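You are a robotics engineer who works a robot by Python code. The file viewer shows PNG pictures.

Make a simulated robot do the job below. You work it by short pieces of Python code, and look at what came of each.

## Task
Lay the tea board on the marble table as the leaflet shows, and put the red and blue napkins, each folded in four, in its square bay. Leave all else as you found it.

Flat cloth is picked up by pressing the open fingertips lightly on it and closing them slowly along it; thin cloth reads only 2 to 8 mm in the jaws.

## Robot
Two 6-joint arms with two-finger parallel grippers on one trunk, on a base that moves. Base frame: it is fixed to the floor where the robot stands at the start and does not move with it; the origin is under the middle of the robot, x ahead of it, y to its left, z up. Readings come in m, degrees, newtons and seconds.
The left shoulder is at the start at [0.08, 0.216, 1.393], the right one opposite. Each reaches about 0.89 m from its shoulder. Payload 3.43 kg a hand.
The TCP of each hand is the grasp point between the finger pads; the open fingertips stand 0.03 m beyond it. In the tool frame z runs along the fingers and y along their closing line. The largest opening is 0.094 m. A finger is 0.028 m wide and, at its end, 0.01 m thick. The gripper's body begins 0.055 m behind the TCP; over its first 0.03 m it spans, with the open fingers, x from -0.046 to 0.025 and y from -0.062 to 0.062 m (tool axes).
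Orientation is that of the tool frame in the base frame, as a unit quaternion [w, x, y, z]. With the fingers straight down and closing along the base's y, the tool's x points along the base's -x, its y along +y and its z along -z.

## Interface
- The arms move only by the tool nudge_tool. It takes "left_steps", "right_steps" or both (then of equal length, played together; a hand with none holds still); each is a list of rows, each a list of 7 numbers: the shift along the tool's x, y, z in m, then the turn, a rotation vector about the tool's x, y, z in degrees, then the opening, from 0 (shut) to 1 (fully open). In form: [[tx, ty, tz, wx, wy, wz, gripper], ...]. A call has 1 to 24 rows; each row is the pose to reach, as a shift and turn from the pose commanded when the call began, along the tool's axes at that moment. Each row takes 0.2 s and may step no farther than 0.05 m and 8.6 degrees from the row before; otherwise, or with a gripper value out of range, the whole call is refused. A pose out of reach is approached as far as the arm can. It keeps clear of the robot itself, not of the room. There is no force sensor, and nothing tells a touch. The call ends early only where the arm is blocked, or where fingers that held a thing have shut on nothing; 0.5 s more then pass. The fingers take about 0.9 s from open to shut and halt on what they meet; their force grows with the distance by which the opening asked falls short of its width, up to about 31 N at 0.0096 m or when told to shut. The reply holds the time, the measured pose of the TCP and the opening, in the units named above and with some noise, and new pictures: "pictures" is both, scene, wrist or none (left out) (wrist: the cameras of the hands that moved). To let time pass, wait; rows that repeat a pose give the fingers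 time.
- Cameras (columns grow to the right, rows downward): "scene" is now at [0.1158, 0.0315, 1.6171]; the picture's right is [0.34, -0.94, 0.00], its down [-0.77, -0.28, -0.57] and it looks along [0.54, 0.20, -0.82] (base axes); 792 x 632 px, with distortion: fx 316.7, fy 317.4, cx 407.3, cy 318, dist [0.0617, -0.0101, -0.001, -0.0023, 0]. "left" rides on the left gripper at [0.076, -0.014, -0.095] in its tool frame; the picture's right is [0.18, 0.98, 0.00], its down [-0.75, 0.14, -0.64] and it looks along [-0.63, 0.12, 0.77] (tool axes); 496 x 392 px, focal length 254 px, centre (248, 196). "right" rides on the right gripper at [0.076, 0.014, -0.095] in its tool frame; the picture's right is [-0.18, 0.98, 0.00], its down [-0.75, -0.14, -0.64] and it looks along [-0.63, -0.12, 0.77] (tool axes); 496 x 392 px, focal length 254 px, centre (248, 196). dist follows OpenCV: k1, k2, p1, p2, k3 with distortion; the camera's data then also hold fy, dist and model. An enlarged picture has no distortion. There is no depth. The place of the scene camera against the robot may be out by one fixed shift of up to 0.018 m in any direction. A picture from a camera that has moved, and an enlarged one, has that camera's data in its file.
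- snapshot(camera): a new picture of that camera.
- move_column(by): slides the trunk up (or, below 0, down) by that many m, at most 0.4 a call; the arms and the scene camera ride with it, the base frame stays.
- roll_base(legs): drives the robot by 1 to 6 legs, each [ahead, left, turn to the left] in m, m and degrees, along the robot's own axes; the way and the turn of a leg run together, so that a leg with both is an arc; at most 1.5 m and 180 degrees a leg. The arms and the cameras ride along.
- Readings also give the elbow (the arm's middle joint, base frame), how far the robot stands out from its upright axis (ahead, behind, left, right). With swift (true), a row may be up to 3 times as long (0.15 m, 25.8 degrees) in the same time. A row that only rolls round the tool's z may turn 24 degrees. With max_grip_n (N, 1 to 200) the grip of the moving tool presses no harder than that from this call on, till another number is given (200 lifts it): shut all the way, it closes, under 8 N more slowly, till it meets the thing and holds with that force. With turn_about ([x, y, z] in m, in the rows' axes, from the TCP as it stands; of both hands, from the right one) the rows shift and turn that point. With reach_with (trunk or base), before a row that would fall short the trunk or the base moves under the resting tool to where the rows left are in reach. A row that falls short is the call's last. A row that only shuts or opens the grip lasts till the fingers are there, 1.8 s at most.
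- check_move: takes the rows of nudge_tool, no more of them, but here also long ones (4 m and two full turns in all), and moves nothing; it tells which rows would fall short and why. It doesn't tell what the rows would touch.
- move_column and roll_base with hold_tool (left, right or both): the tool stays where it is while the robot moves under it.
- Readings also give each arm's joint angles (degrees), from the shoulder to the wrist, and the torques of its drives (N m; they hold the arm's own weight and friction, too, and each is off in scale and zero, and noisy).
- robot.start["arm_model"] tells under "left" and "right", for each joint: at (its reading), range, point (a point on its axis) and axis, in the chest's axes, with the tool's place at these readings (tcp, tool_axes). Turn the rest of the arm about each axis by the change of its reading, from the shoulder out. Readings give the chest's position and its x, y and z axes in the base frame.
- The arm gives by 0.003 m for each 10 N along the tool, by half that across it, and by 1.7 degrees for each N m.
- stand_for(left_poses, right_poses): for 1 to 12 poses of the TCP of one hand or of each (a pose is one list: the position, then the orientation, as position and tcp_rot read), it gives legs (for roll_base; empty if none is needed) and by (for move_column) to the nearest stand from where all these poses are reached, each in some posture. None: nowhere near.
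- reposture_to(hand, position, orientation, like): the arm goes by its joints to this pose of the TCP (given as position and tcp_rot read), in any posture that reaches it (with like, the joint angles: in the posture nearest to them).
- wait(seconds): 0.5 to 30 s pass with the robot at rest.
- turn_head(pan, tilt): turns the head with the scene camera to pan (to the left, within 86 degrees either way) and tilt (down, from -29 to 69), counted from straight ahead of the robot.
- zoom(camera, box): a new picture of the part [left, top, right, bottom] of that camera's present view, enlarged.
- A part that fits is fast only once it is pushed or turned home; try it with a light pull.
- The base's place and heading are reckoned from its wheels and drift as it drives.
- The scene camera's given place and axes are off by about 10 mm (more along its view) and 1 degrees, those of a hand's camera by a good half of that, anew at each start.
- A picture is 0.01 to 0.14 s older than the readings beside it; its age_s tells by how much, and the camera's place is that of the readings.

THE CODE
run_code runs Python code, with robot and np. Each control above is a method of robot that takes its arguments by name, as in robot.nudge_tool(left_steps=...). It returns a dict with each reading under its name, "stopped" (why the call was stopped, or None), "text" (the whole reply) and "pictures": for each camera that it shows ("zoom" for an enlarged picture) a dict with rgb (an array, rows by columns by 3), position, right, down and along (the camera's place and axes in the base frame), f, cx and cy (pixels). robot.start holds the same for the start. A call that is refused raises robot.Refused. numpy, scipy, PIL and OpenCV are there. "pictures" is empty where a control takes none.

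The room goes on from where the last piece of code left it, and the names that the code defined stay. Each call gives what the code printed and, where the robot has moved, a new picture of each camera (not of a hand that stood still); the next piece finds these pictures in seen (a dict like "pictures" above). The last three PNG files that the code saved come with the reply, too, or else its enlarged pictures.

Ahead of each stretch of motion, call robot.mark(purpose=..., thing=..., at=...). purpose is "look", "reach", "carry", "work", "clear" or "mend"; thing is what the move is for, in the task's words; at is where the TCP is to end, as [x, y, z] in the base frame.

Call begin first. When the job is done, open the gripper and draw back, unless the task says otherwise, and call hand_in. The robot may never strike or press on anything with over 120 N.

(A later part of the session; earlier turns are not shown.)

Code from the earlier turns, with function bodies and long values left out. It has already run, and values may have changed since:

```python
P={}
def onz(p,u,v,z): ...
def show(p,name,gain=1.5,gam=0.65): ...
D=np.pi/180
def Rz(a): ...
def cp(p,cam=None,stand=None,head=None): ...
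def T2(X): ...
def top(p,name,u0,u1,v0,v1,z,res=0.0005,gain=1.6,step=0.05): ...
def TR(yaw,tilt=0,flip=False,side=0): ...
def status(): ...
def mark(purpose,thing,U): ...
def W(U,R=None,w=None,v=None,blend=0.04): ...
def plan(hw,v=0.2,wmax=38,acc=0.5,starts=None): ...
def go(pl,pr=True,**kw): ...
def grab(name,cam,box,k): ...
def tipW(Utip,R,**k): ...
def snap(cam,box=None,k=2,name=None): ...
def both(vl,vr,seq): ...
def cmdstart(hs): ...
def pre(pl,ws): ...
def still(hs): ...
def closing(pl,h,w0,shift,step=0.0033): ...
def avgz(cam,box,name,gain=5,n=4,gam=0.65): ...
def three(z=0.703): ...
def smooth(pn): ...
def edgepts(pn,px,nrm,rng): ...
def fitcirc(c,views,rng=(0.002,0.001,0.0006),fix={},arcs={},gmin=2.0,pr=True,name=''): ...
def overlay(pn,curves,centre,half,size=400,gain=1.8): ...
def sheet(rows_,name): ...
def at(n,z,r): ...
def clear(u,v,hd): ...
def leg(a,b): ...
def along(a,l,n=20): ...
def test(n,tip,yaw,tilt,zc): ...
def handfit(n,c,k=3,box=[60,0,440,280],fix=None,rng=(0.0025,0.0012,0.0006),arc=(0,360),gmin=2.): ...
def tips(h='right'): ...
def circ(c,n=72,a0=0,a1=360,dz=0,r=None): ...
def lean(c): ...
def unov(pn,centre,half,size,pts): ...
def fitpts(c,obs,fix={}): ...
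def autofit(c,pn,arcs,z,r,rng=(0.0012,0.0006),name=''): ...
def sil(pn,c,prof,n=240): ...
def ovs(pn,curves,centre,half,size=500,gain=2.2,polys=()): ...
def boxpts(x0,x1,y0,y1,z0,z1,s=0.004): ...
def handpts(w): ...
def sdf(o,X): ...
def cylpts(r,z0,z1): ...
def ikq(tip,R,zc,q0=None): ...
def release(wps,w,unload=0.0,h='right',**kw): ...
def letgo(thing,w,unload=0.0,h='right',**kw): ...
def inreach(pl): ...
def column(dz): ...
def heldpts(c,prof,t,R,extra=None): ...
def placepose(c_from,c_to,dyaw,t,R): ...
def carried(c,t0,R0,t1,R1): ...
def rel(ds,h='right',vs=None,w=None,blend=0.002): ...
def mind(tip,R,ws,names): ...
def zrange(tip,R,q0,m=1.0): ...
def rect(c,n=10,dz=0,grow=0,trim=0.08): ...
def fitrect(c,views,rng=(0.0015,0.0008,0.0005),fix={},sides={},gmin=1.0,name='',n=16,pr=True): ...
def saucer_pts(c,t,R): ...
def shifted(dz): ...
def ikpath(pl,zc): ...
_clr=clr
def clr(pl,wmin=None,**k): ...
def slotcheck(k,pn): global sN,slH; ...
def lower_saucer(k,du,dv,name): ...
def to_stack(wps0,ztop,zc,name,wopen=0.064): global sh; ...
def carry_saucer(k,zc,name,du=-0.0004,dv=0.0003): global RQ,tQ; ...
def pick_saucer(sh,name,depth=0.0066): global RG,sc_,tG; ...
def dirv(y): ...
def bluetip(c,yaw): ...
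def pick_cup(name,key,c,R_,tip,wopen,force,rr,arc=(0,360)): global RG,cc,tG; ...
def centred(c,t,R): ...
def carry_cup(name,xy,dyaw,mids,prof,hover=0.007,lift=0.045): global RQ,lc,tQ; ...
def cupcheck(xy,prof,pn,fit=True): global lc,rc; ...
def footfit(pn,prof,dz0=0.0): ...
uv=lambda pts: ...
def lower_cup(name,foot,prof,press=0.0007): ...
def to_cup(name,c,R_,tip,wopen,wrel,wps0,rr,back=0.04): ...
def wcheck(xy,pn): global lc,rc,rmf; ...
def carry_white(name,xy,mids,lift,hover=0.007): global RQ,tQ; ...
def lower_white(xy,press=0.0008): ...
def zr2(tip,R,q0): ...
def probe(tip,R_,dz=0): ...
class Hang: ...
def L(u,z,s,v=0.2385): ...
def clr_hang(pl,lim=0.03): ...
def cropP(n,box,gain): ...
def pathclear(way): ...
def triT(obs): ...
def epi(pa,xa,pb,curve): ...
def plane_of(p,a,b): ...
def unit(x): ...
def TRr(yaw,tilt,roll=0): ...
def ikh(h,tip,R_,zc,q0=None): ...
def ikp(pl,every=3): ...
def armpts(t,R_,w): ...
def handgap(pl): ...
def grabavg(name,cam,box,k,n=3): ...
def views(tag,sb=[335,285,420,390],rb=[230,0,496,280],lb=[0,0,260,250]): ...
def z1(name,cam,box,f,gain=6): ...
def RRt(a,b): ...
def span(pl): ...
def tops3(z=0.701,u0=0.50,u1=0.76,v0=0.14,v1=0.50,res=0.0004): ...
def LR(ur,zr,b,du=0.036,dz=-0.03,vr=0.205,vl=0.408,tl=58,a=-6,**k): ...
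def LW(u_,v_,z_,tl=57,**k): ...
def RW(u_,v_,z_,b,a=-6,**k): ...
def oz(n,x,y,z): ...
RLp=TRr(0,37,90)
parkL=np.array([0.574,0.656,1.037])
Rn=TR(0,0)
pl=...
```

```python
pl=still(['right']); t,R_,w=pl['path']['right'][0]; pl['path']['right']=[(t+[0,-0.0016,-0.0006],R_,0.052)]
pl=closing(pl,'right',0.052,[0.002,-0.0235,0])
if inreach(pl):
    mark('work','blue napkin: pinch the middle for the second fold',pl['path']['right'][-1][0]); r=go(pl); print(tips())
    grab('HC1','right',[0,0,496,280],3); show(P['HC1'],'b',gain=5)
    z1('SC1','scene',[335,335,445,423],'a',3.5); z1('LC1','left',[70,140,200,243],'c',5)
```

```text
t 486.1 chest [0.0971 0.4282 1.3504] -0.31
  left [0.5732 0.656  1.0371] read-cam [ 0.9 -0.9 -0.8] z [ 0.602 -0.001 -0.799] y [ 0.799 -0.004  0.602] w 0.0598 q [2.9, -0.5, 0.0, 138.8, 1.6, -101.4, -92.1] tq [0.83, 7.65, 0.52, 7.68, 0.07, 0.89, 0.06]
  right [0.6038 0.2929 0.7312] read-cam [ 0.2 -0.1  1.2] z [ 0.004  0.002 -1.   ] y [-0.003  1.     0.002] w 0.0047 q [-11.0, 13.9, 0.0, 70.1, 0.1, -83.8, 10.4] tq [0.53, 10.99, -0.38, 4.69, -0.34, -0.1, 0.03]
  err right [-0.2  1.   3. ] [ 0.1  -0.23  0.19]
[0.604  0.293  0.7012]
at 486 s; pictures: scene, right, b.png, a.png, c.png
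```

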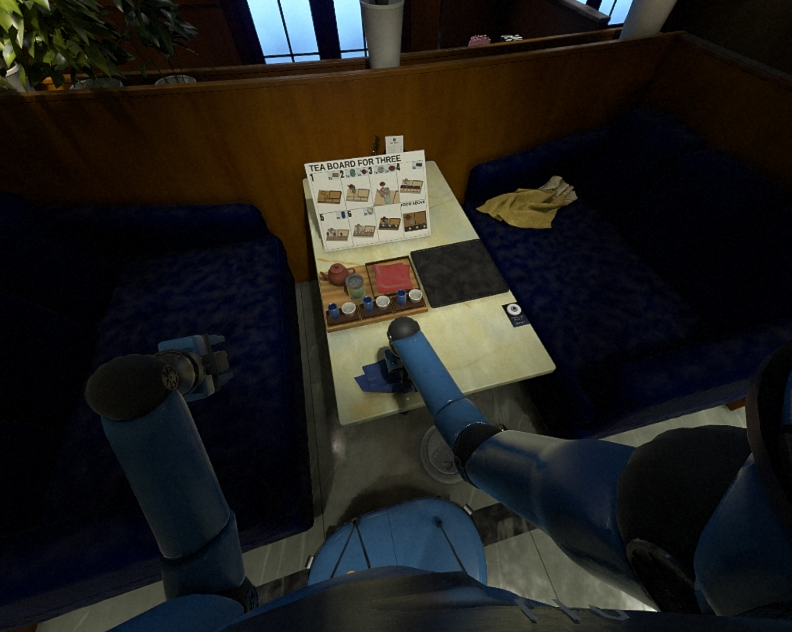

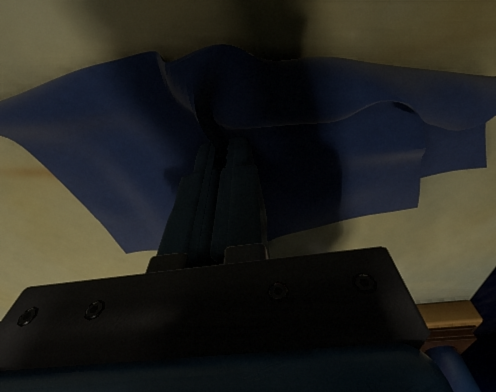

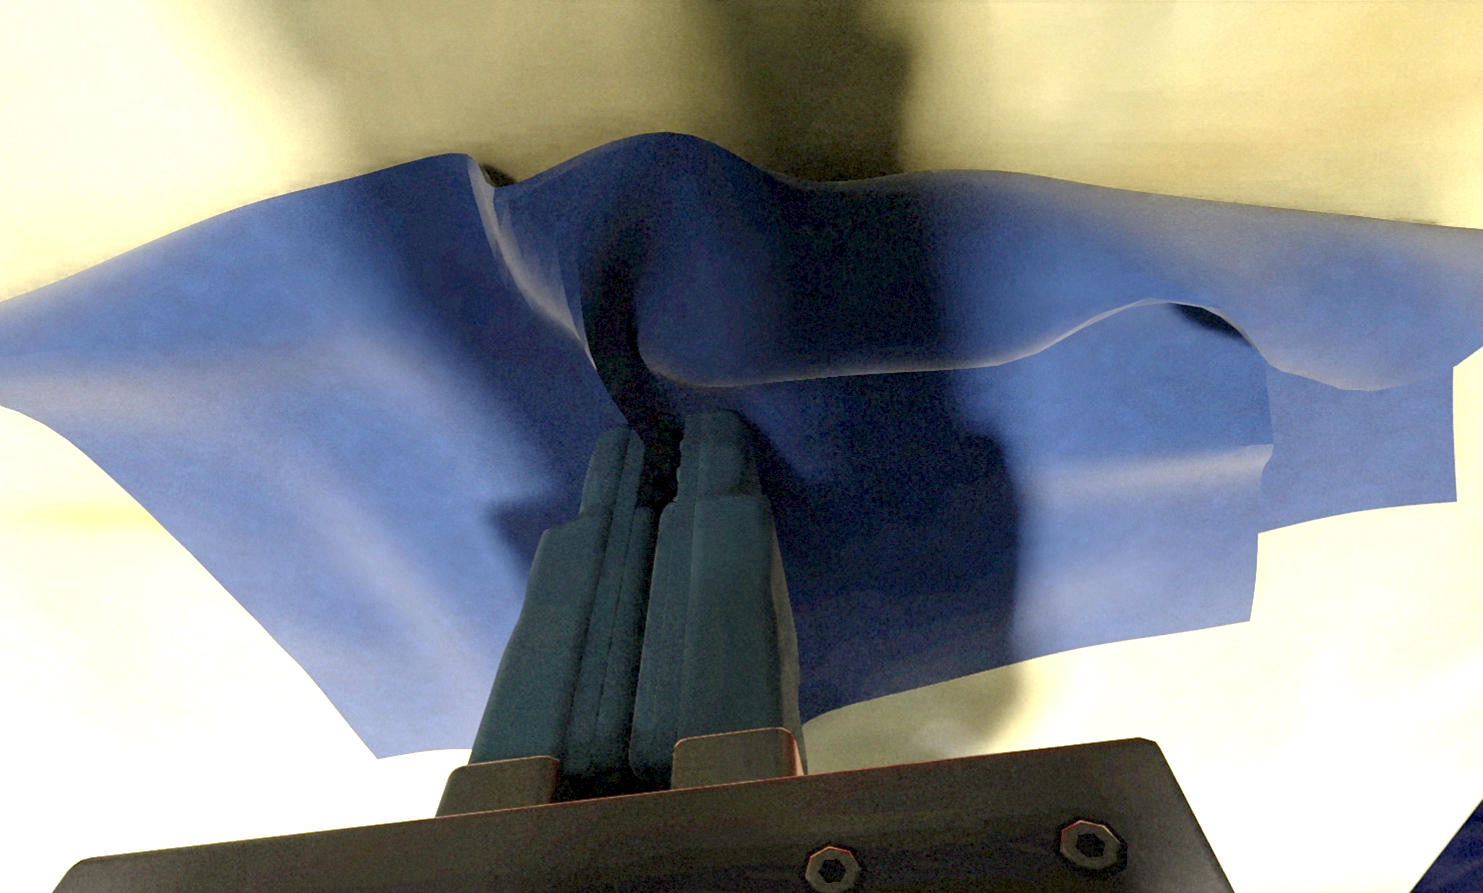

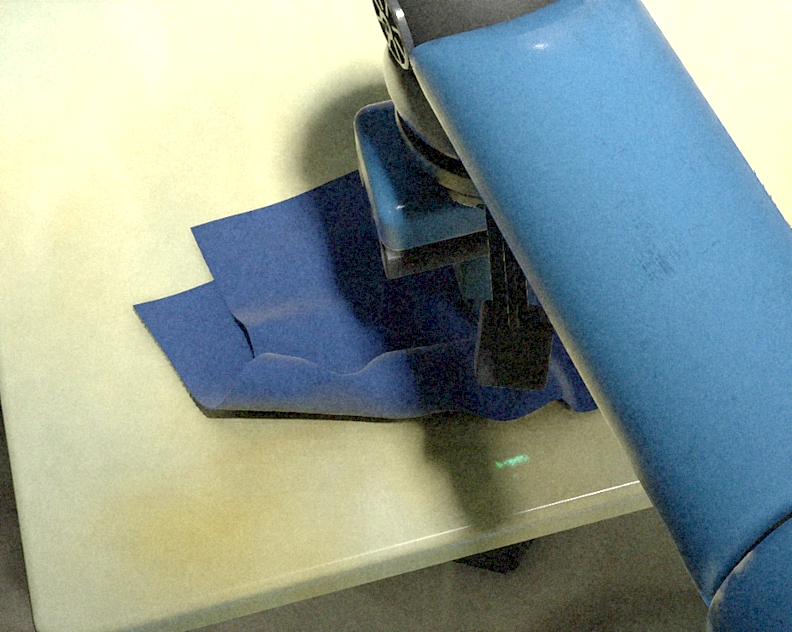

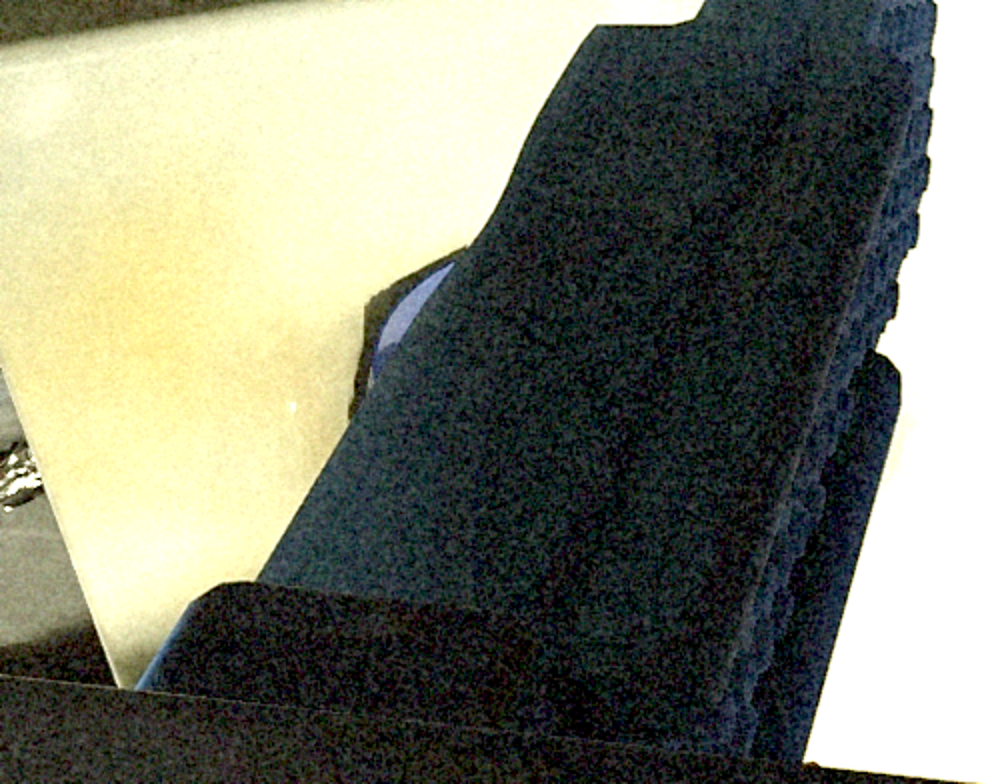

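```python
pl=still(['right']); t,R_,w=pl['path']['right'][0]
ws_=[0.013,0.017,0.0215,0.026,0.0305,0.035,0.0395,0.044,0.048,0.052,0.056]
pl['path']['right']=[(t+[-0.002*(i+1)/len(ws_),(w_-0.0047)/2,0.0004],R_,w_) for i,w_ in enumerate(ws_)]
t1=pl['path']['right'][-1][0]
up=plan({'right':[W(t1+[0,0,0.012],R_,w=0.056,v=0.03,blend=0.004),W(t1+[-0.012,-0.02,0.07],R_,w=0.056,v=0.1)]},starts={'right':(t1,R_)})
pl['path']['right']+=[(t1,R_,0.056)]+[(a,b,0.056) for a,b,c in up['path']['right']]
if inreach(pl):
    mark('mend','blue napkin: smooth the top layer back',pl['path']['right'][-1][0]); r=go(pl); print(tips())
    tops3(z=0.703); show(P['R_'],'c',gain=5)
```

```text
t 490.3 chest [0.0977 0.4278 1.3504] -0.31
  left [0.5736 0.6558 1.0369] read-cam [ 0.8 -0.9 -0.7] z [ 0.601 -0.    -0.799] y [ 0.799 -0.004  0.601] w 0.0598 q [2.9, -0.5, 0.0, 138.8, 1.6, -101.4, -92.1] tq [0.68, 7.47, 0.93, 7.83, -0.01, 0.87, 0.09]
  right [0.5898 0.297  0.7994] read-cam [ 0.2 -0.2  1. ] z [ 0.001 -0.001 -1.   ] y [-0.001  1.    -0.001] w 0.0554 q [-12.0, 10.5, 0.0, 87.0, -0.1, -97.5, 11.6] tq [-0.49, 13.29, -0.36, 6.49, -0.06, -0.17, 0.1]
  err right [-0.2 -0.5  0.8] [-0.06 -0.07  0.06]
[0.5898 0.297  0.7694]
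at 490 s; pictures: scene, right, a.png, b.png, c.png
```

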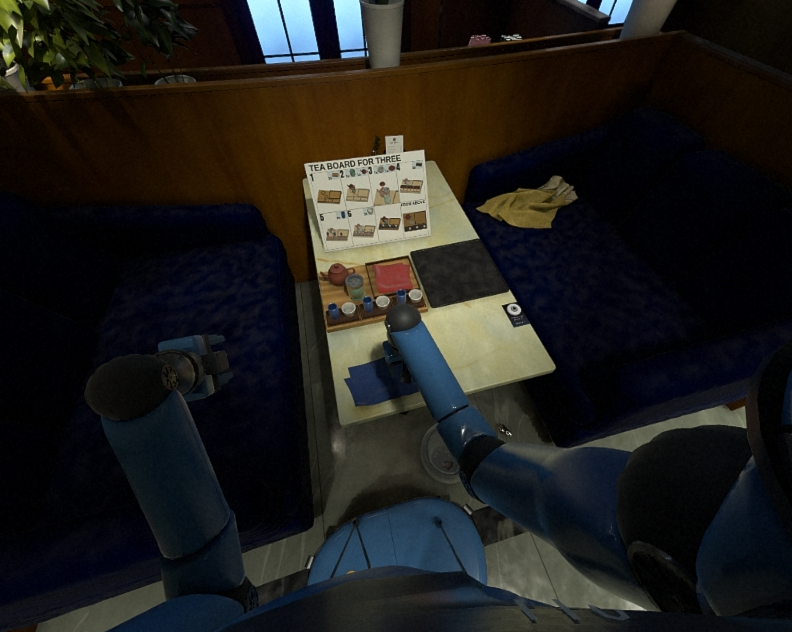

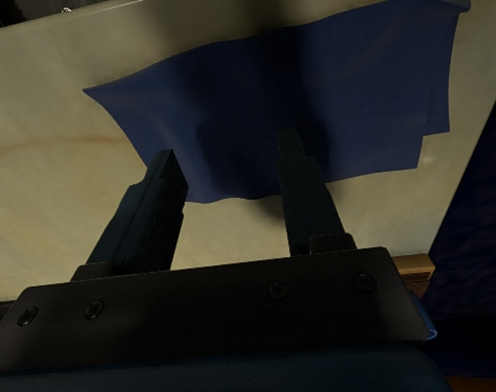

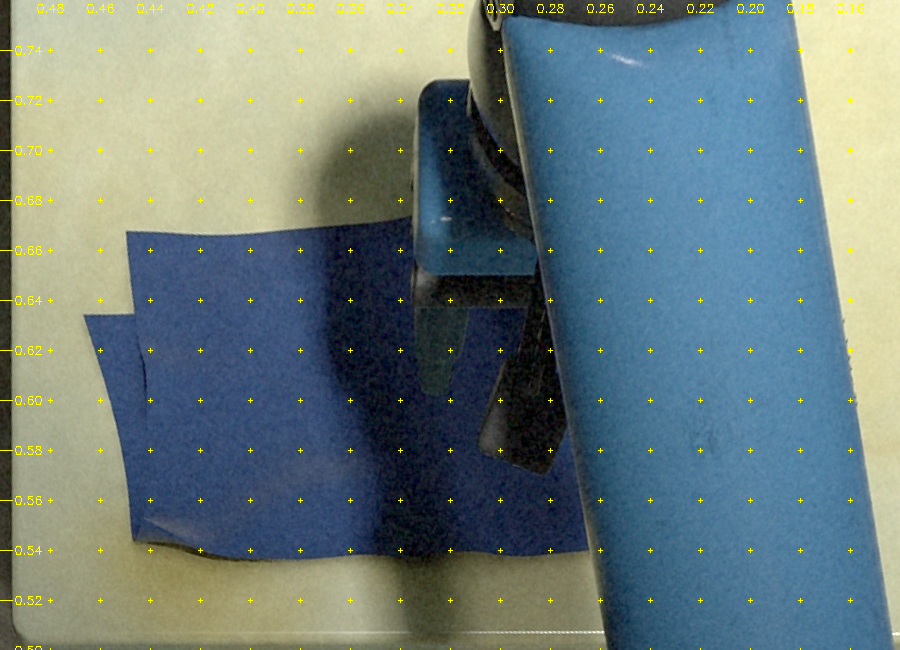

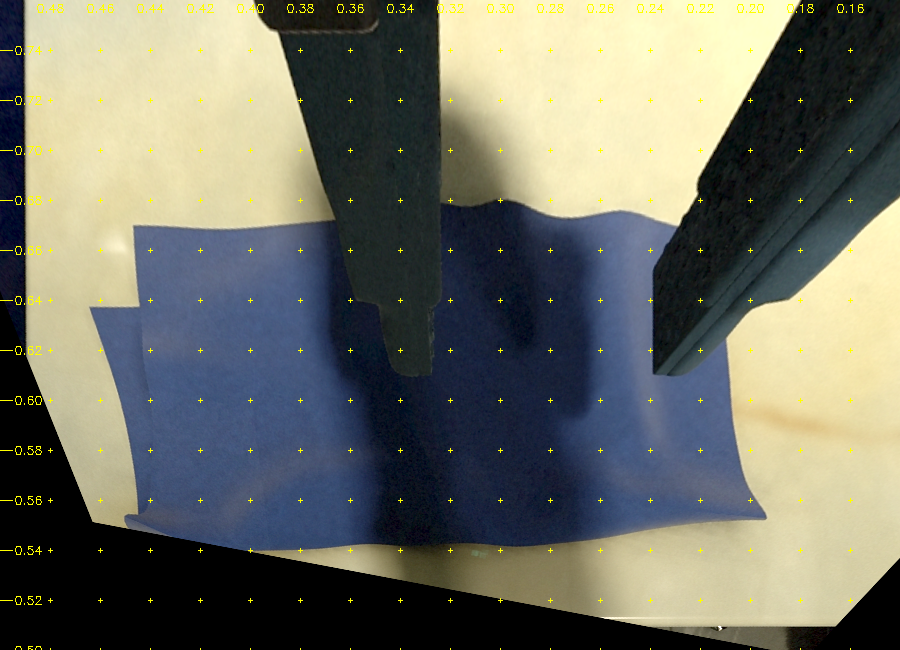

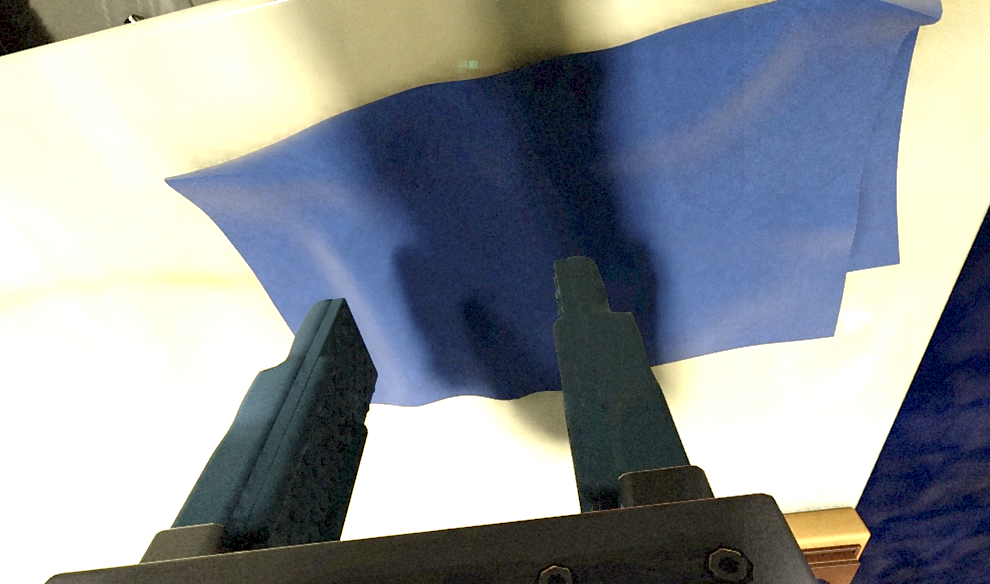

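```python
def LE_(side,cam=1):
    # left tool pointing to the right (-v) by `side` degrees from vertical; closing axis in the v-z plane
    return TR(-90,side)@Rz(cam*90*D)
print(LE_(75,1).round(2)); print(LE_(75,-1).round(2))
for zc in (1.35,1.30,1.26):
    print('zc',zc)
    for n,tp,R_ in [('Lpinch',[0.556,0.423,0.70],TRr(0,0,90)),('Lhang',[0.62,0.50,0.81],TRr(0,15,90)),('Llay',[0.505,0.505,0.713],TRr(0,45,90)),('Lback',[0.46,0.51,0.72],TRr(0,45,90)),
                    ('Lend+',[0.545,0.50,0.695],LE_(75,1)),('Lend-',[0.545,0.50,0.695],LE_(75,-1)),('Lend60-',[0.545,0.50,0.695],LE_(62,-1)),('Lmid-',[0.545,0.40,0.785],LE_(10,-1)),('Lfin-',[0.545,0.31,0.713],LE_(-15,-1))]:
        q0=[0,10,0,90,20,-60,-90] if 'end' not in n else [10,10,0,60,80,-80,-170 if '+' in n else 0]
        if n in('Lmid-','Lfin-'): q0=[-30,10,0,90,0,-90,30]
        q,e,el=ikh('left',tp,R_,zc,q0); print('  ',n,q.astype(int).tolist(),e,el)
    for n,tp,R_,q0 in [('Rpinch',[0.559,0.227,0.70],TRr(0,0,-90),[0,10,0,90,0,-90,-90]),('Rhang',[0.62,0.305,0.81],TRr(0,15,-90),[0,10,0,90,0,-90,-90]),('Rlay',[0.505,0.31,0.713],TRr(0,45,-90),[0,10,0,90,-20,-60,-60]),
                       ('Rq75',[0.503,0.343,0.697],TRr(0,75,90),[-40,-20,0,80,-120,-50,170]),('Rq75m',[0.503,0.343,0.697],TRr(0,75,-90),[-40,-20,0,80,-120,-50,30]),('Rq75y',[0.503,0.343,0.697],TRr(25,75,90),[-10,-20,0,80,120,-50,-30]),('Rq60y',[0.503,0.343,0.697],TRr(25,60,90),[-10,-20,0,80,60,-50,30])]:
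        q,e,el=ikh('right',tp,R_,zc,q0); print('  ',n,q.astype(int).tolist(),e,el)
grabavg('SP','scene',[190,330,400,560],4,n=2); show(P['SP'],'a',gain=5)
grabavg('LP','left',[0,0,260,240],3,n=2); show(P['LP'],'c',gain=4)
```

```text
[[ 1.    0.    0.  ]
 [ 0.   -0.26 -0.97]
 [-0.    0.97 -0.26]]
[[-1.    0.    0.  ]
 [-0.    0.26 -0.97]
 [-0.   -0.97 -0.26]]
zc 1.35
   Lpinch [-30, 14, 0, 69, 0, -83, -60] 0.0 [0.287 0.58  1.009]
   Lhang [-20, 8, 0, 95, -5, -90, -70] 0.0 [0.262 0.612 0.997]
   Llay [-41, -19, 0, 95, -40, -46, -28] 0.0 [0.114 0.7   0.996]
   Lback [-49, -25, 0, 100, -44, -51, -19] 0.0 [0.1   0.734 1.006]
   Lend+ [5, 2, 0, 72, 57, -81, -172] 0.1196 [0.23  0.648 0.99 ]
   Lend- [13, 26, 0, 13, 71, -83, -52] 0.0135 [0.368 0.686 1.042]
   Lend60- [10, 14, 0, 43, 61, -83, -33] 0.0 [0.301 0.665 1.008]
   Lmid- [-29, 10, 0, 90, 9, -95, 30] 0.0 [0.266 0.595 1.   ]
   Lfin- [-47, 39, 0, 29, -10, -79, 50] 0.0 [0.354 0.455 1.093]
   Rpinch [-2, 5, 0, 81, 0, -86, -88] 0.0 [0.245 0.215 0.992]
   Rhang [-14, 6, 0, 98, -3, -90, -77] 0.0 [0.251 0.231 0.994]
   Rlay [-31, -23, 0, 97, -35, -39, -38] 0.0 [0.085 0.158 1.001]
   Rq75 [-40, -21, 0, 87, -69, -32, 172] 0.0676 [0.101 0.151 0.999]
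   Rq75m [-53, -15, 0, 65, -103, -52, 39] 0.0 [0.142 0.169 0.99 ]
   Rq75y [-16, -20, 0, 68, 161, -28, -75] 0.0 [0.092 0.189 0.996]
   Rq60y [-18, -23, 0, 84, 83, -7, 3] 0.0 [0.072 0.18  1.003]
zc 1.3
   Lpinch [-30, 13, 0, 80, 0, -93, -60] 0.0 [0.281 0.584 0.956]
   Lhang [-20, 10, 0, 102, -5, -98, -71] 0.0 [0.271 0.609 0.95 ]
   Llay [-41, -22, 0, 106, -36, -53, -35] 0.0 [0.103 0.709 0.95 ]
   Lback [-49, -27, 0, 110, -40, -57, -26] 0.0 [0.091 0.745 0.961]
   Lend+ [8, 2, 0, 77, 61, -88, -172] 0.0986 [0.227 0.65  0.939]
   Lend- [13, 15, 0, 42, 71, -92, -35] 0.0 [0.305 0.672 0.96 ]
   Lend60- [10, 8, 0, 63, 60, -89, -22] 0.0 [0.262 0.658 0.946]
   Lmid- [-29, 11, 0, 97, 9, -103, 31] 0.0 [0.271 0.592 0.952]
   Lfin- [-47, 33, 0, 50, -10, -94, 47] 0.0 [0.334 0.477 1.016]
   Rpinch [-2, 4, 0, 91, 0, -95, -88] 0.0 [0.24  0.215 0.941]
   Rhang [-14, 8, 0, 105, -4, -98, -77] 0.0 [0.261 0.233 0.946]
   Rlay [-31, -25, 0, 108, -30, -46, -45] 0.0 [0.073 0.151 0.956]
   Rq75 [-43, -24, 0, 95, -70, -38, 172] 0.0516 [0.092 0.135 0.954]
   Rq75m [-53, -21, 0, 81, -95, -50, 27] 0.0 [0.12  0.139 0.948]
   Rq75y [-16, -26, 0, 84, 152, -19, -66] 0.0 [0.057 0.179 0.957]
   Rq60y [-18, -28, 0, 97, 35, -12, 51] 0.0 [0.048 0.173 0.962]
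zc 1.26
   Lpinch [-30, 13, 0, 87, 0, -100, -60] 0.0 [0.28  0.584 0.916]
   Lhang [-20, 12, 0, 107, -5, -105, -71] 0.0 [0.283 0.604 0.914]
   Llay [-41, -23, 0, 114, -33, -58, -40] 0.0 [0.098 0.713 0.912]
   Lback [-49, -29, 0, 118, -37, -62, -31] 0.0 [0.087 0.75  0.924]
   Lend+ [9, 2, 0, 82, 64, -93, -172] 0.0812 [0.226 0.651 0.899]
   Lend- [13, 9, 0, 59, 71, -96, -25] 0.0 [0.271 0.665 0.909]
   Lend60- [10, 5, 0, 74, 61, -93, -14] 0.0 [0.245 0.655 0.902]
   Lmid- [-29, 13, 0, 102, 9, -110, 33] 0.0 [0.28  0.588 0.915]
   Lfin- [-47, 31, 0, 60, -10, -102, 46] 0.0 [0.328 0.482 0.97 ]
   Rpinch [-2, 4, 0, 98, 0, -103, -88] 0.0 [0.241 0.215 0.902]
   Rhang [-14, 10, 0, 110, -4, -105, -78] 0.0 [0.274 0.236 0.91 ]
   Rlay [-31, -26, 0, 116, -27, -52, -49] 0.0 [0.067 0.147 0.919]
   Rq75 [-46, -26, 0, 101, -70, -42, 172] 0.0388 [0.088 0.123 0.918]
   Rq75m [-53, -24, 0, 91, -89, -50, 17] 0.0 [0.106 0.122 0.914]
   Rq75y [-16, -29, 0, 94, 138, -13, -51] 0.0 [0.036 0.173 0.926]
   Rq60y [-18, -30, 0, 106, 23, -17, 64] 0.0 [0.033 0.168 0.928]
at 490 s; pictures: a.png, c.png
```

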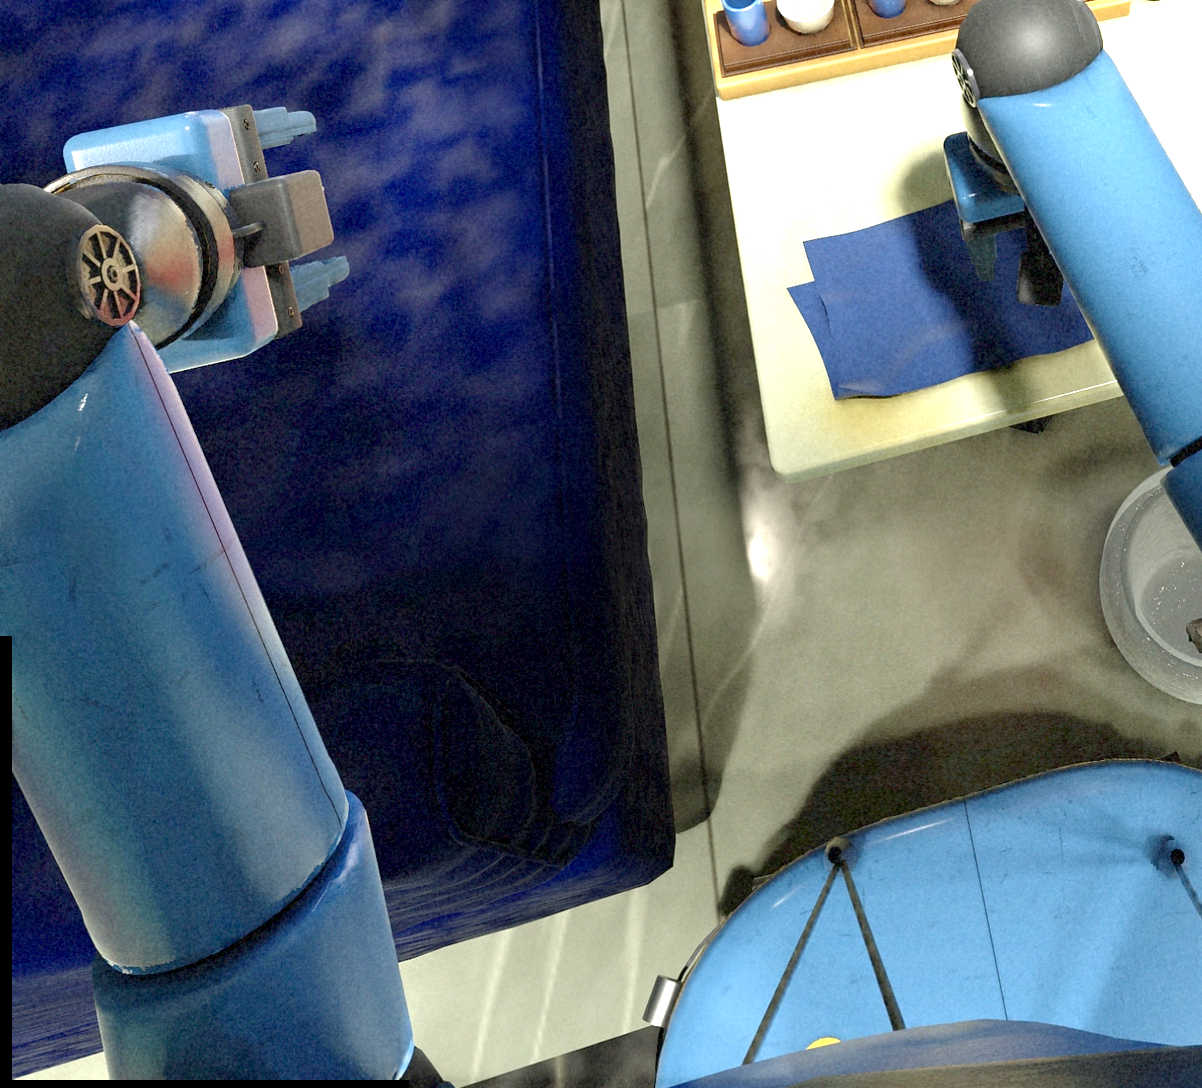

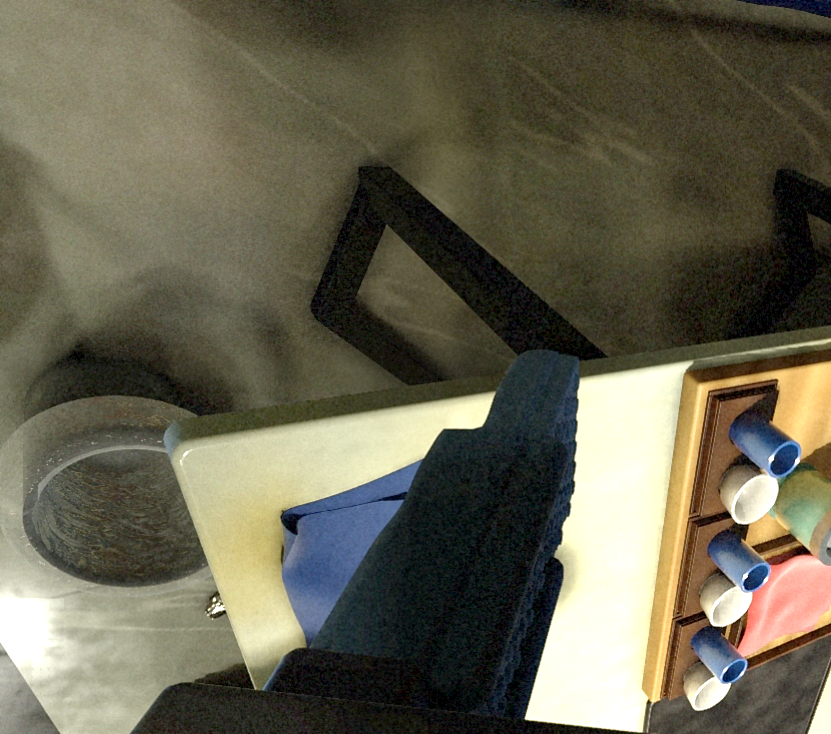

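```python
RLt=TRr(0,0,90); RRt0=TRr(0,0,-90)
pl=plan({'left':[tipW([0.57,0.50,0.86],TRr(0,15,90),w=0.05,blend=0.06),tipW([0.556,0.423,0.778],RLt,w=0.05)],
         'right':[tipW([0.568,0.243,0.778],TRr(0,0,-60),w=0.05,blend=0.06),tipW([0.559,0.227,0.778],RRt0,w=0.05)]},v=0.2,acc=0.4,wmax=40,starts=cmdstart(['left','right']))
Q=ikp(pl); handgap(pl)
if inreach(pl):
    mark('mend','blue napkin: take its fold at both ends',[0.559,0.227,0.73]); r=go(pl,pr=False); column(-0.05); status(); tops3(z=0.704,u0=0.49,u1=0.70,v0=0.17,v1=0.51,res=0.0003)
```

```text
left 15 rows; worst e 0.0 max step [4, 2, 0, 6, 2, 1, 3] min|J6| 98.0 end [-30, 13, 0, 85, 0, -98, -60] J7 -92.1 -60.0 J5 -6.0 1.6
  right 15 rows; worst e 0.0 max step [1, 1, 0, 1, 0, 1, 9] min|J6| 97.0 end [-2, 4, 0, 96, 0, -100, -88] J7 -88.0 11.6 J5 -0.1 0.0
  hands gap (0.096, 14)
t 494.9 chest [0.0975 0.4279 1.2998] -0.31
  left [0.5553 0.4229 0.7578] read-cam [ 0.9 -0.8 -0.8] z [-0.     0.002 -1.   ] y [ 1.     0.003 -0.   ] w 0.0508 q [-30.1, 13.1, 0.0, 84.8, -0.1, -98.0, -59.7] tq [0.53, 12.71, 0.98, 8.72, -0.02, 0.17, 0.09]
  right [0.5593 0.2266 0.7589] read-cam [0.1 0.3 1.1] z [ 0.    -0.002 -1.   ] y [-1.     0.001 -0.   ] w 0.0497 q [-2.7, 4.4, 0.0, 96.5, -0.2, -100.9, -87.6] tq [-0.2, 10.96, -0.36, 6.62, 0.0, -0.02, 0.07]
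at 495 s; pictures: scene, right, left, a.png, b.png, c.png
```

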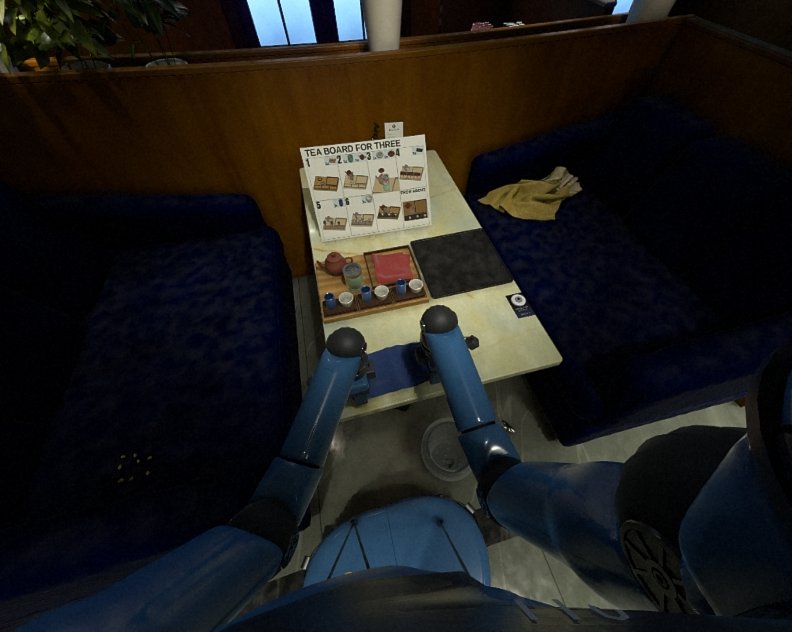

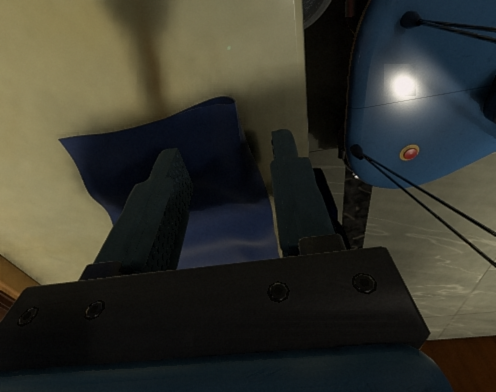

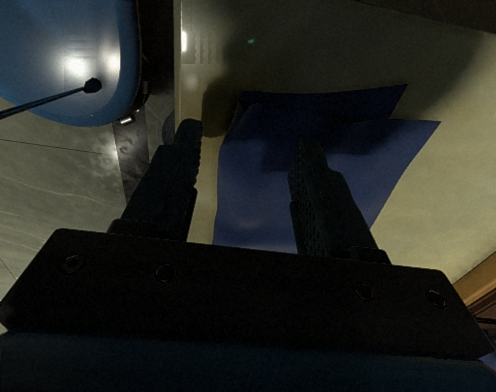

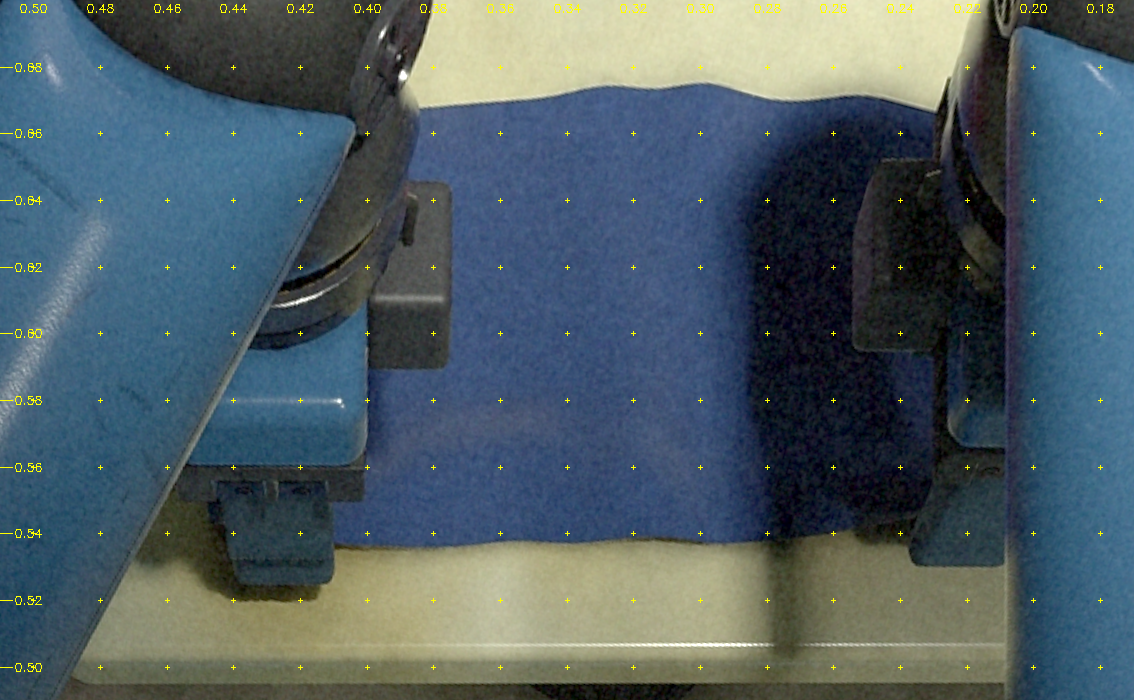

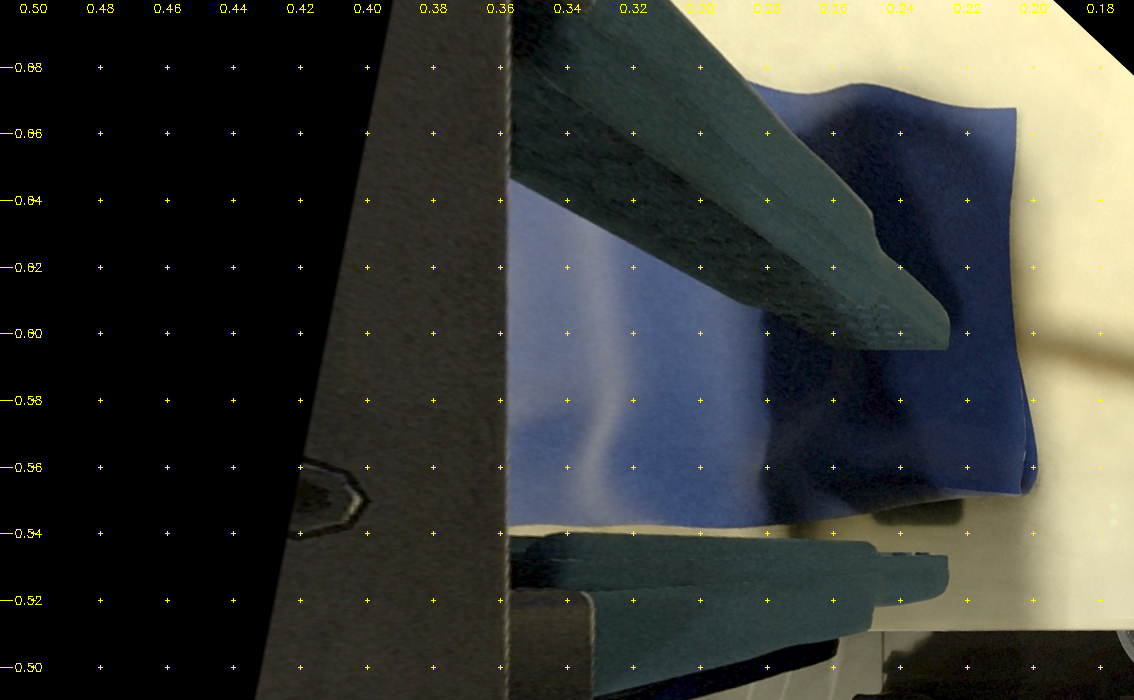

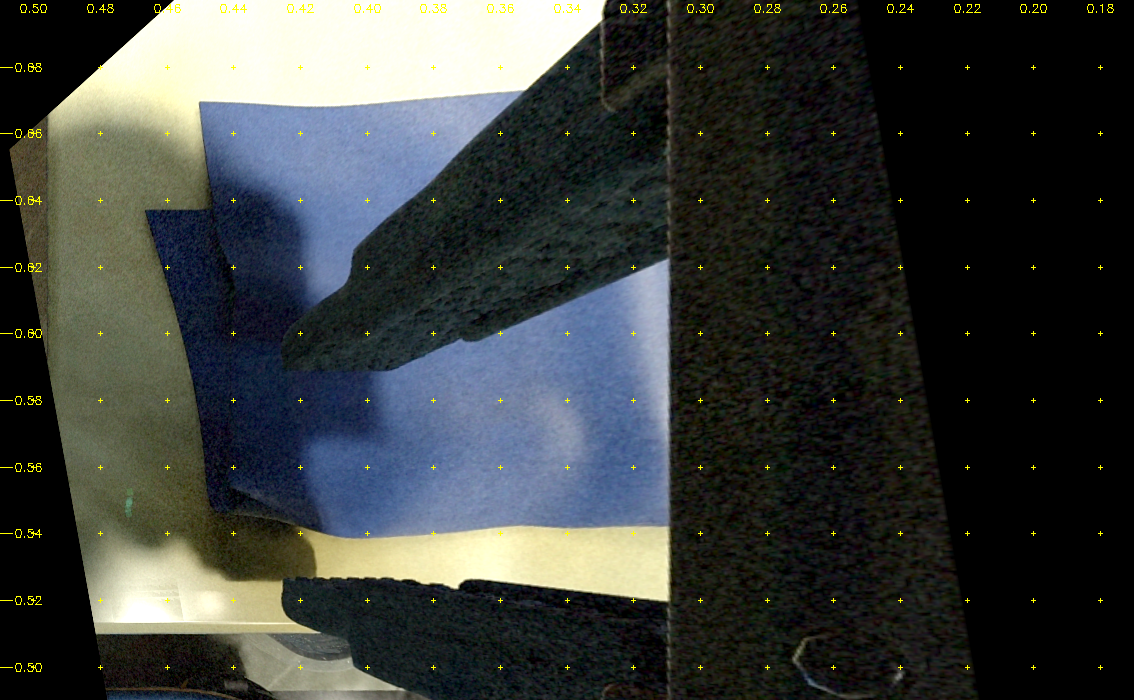

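```python
pl=plan({'left':[tipW([0.556,0.423,0.709],RLt,w=0.05,v=0.06,blend=0.003),tipW([0.556,0.423,0.7005],RLt,w=0.05,v=0.02)],
         'right':[tipW([0.561,0.227,0.708],RRt0,w=0.05),tipW([0.561,0.227,0.6990],RRt0,w=0.05)]},starts=cmdstart(['left','right']))
if inreach(pl):
    r=go(pl); print(tips('left'),tips('right'))
```

```text
t 496.2 chest [0.0964 0.4279 1.3   ] -0.31
  left [0.5549 0.423  0.7326] read-cam [ 0.9 -0.9 -0.9] z [ 0.004  0.003 -1.   ] y [1.    0.004 0.004] w 0.0508 q [-30.1, 13.1, 0.0, 80.1, -0.2, -93.2, -59.6] tq [0.51, 10.56, 0.79, 7.09, 0.0, 0.22, 0.15]
  right [0.5606 0.2263 0.7306] read-cam [0.2 0.3 1.1] z [ 0.002 -0.002 -1.   ] y [-1.     0.001 -0.002] w 0.0497 q [-2.6, 4.5, 0.0, 91.2, -0.2, -95.7, -87.6] tq [-0.29, 9.31, -0.31, 5.67, -0.05, -0.07, 0.08]
  err left [-1.1  0.   2.1] [ 0.15 -0.23  0.21]
  err right [-0.4 -0.7  1.6] [-0.14 -0.12 -0.08]
[0.5551 0.4231 0.7026] [0.5607 0.2262 0.7006]
at 496 s; pictures: scene, right, left
```

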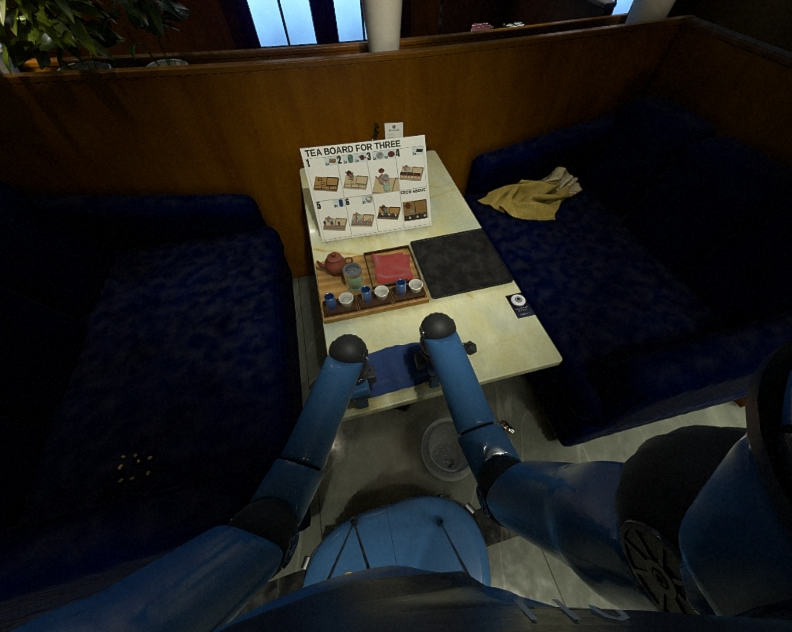

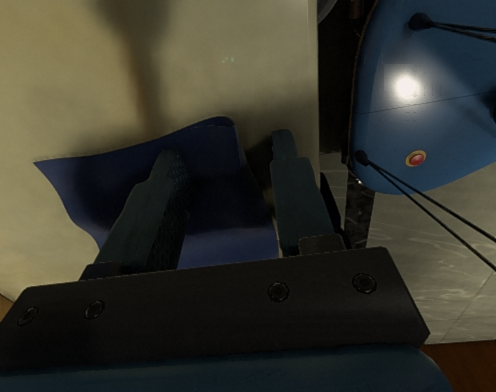

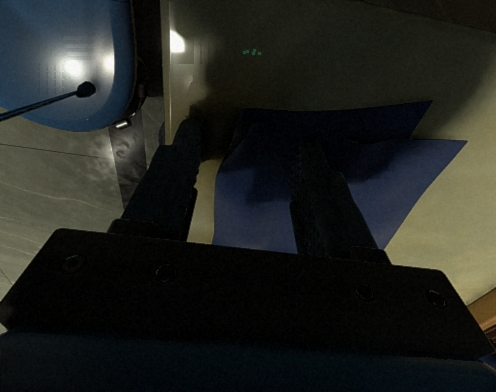

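```python
pl=still(['left','right'])
for h in ('left','right'):
    t,R_,w=pl['path'][h][0]; t=t+[0,0,0.0004 if h=='left' else 0]; path=[]
    for i in range(1,7): path.append((t+[-0.00165*i,0,0],R_,0.05-0.0033*i))
    t1=path[-1][0]
    for i,w_ in enumerate([0.0269,0.0236,0.0203,0.017,0.0137,0.0104,0.004,0.0,0.0]): path.append((t1+[0.0015*(i+1),0,0],R_,w_))
    pl['path'][h]=path
if inreach(pl):
    r=go(pl); print(tips('left'),tips('right'))
    z1('RQ','right',[30,40,330,277],'b',5); z1('LQ','left',[170,40,470,277],'c',8); z1('SQ','scene',[335,320,455,416],'a',3.5)
```

```text
t 499.7 chest [0.0961 0.4282 1.2999] -0.31
  left [0.5575 0.4233 0.7327] read-cam [ 0.9 -0.7 -0.8] z [-0.002 -0.    -1.   ] y [ 1.    -0.002 -0.002] w 0.0043 q [-29.8, 13.6, 0.0, 79.4, 0.1, -93.2, -60.2] tq [1.51, 11.28, 0.87, 6.68, -0.21, 0.4, 0.1]
  right [0.5633 0.2265 0.7326] read-cam [0.3 0.3 1.2] z [ 0.001 -0.003 -1.   ] y [-1.     0.001 -0.001] w 0.0072 q [-2.6, 5.1, 0.0, 90.9, -0.2, -96.0, -87.7] tq [-0.09, 9.85, -0.31, 4.52, -0.09, 0.37, 0.1]
  err left [-2.1  0.3  1.8] [-0.01  0.1  -0.1 ]
  err right [-1.3 -0.5  3.6] [-0.15 -0.04 -0.03]
[0.5574 0.4233 0.7027] [0.5633 0.2264 0.7026]
at 500 s; pictures: scene, right, left, b.png, c.png, a.png
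```

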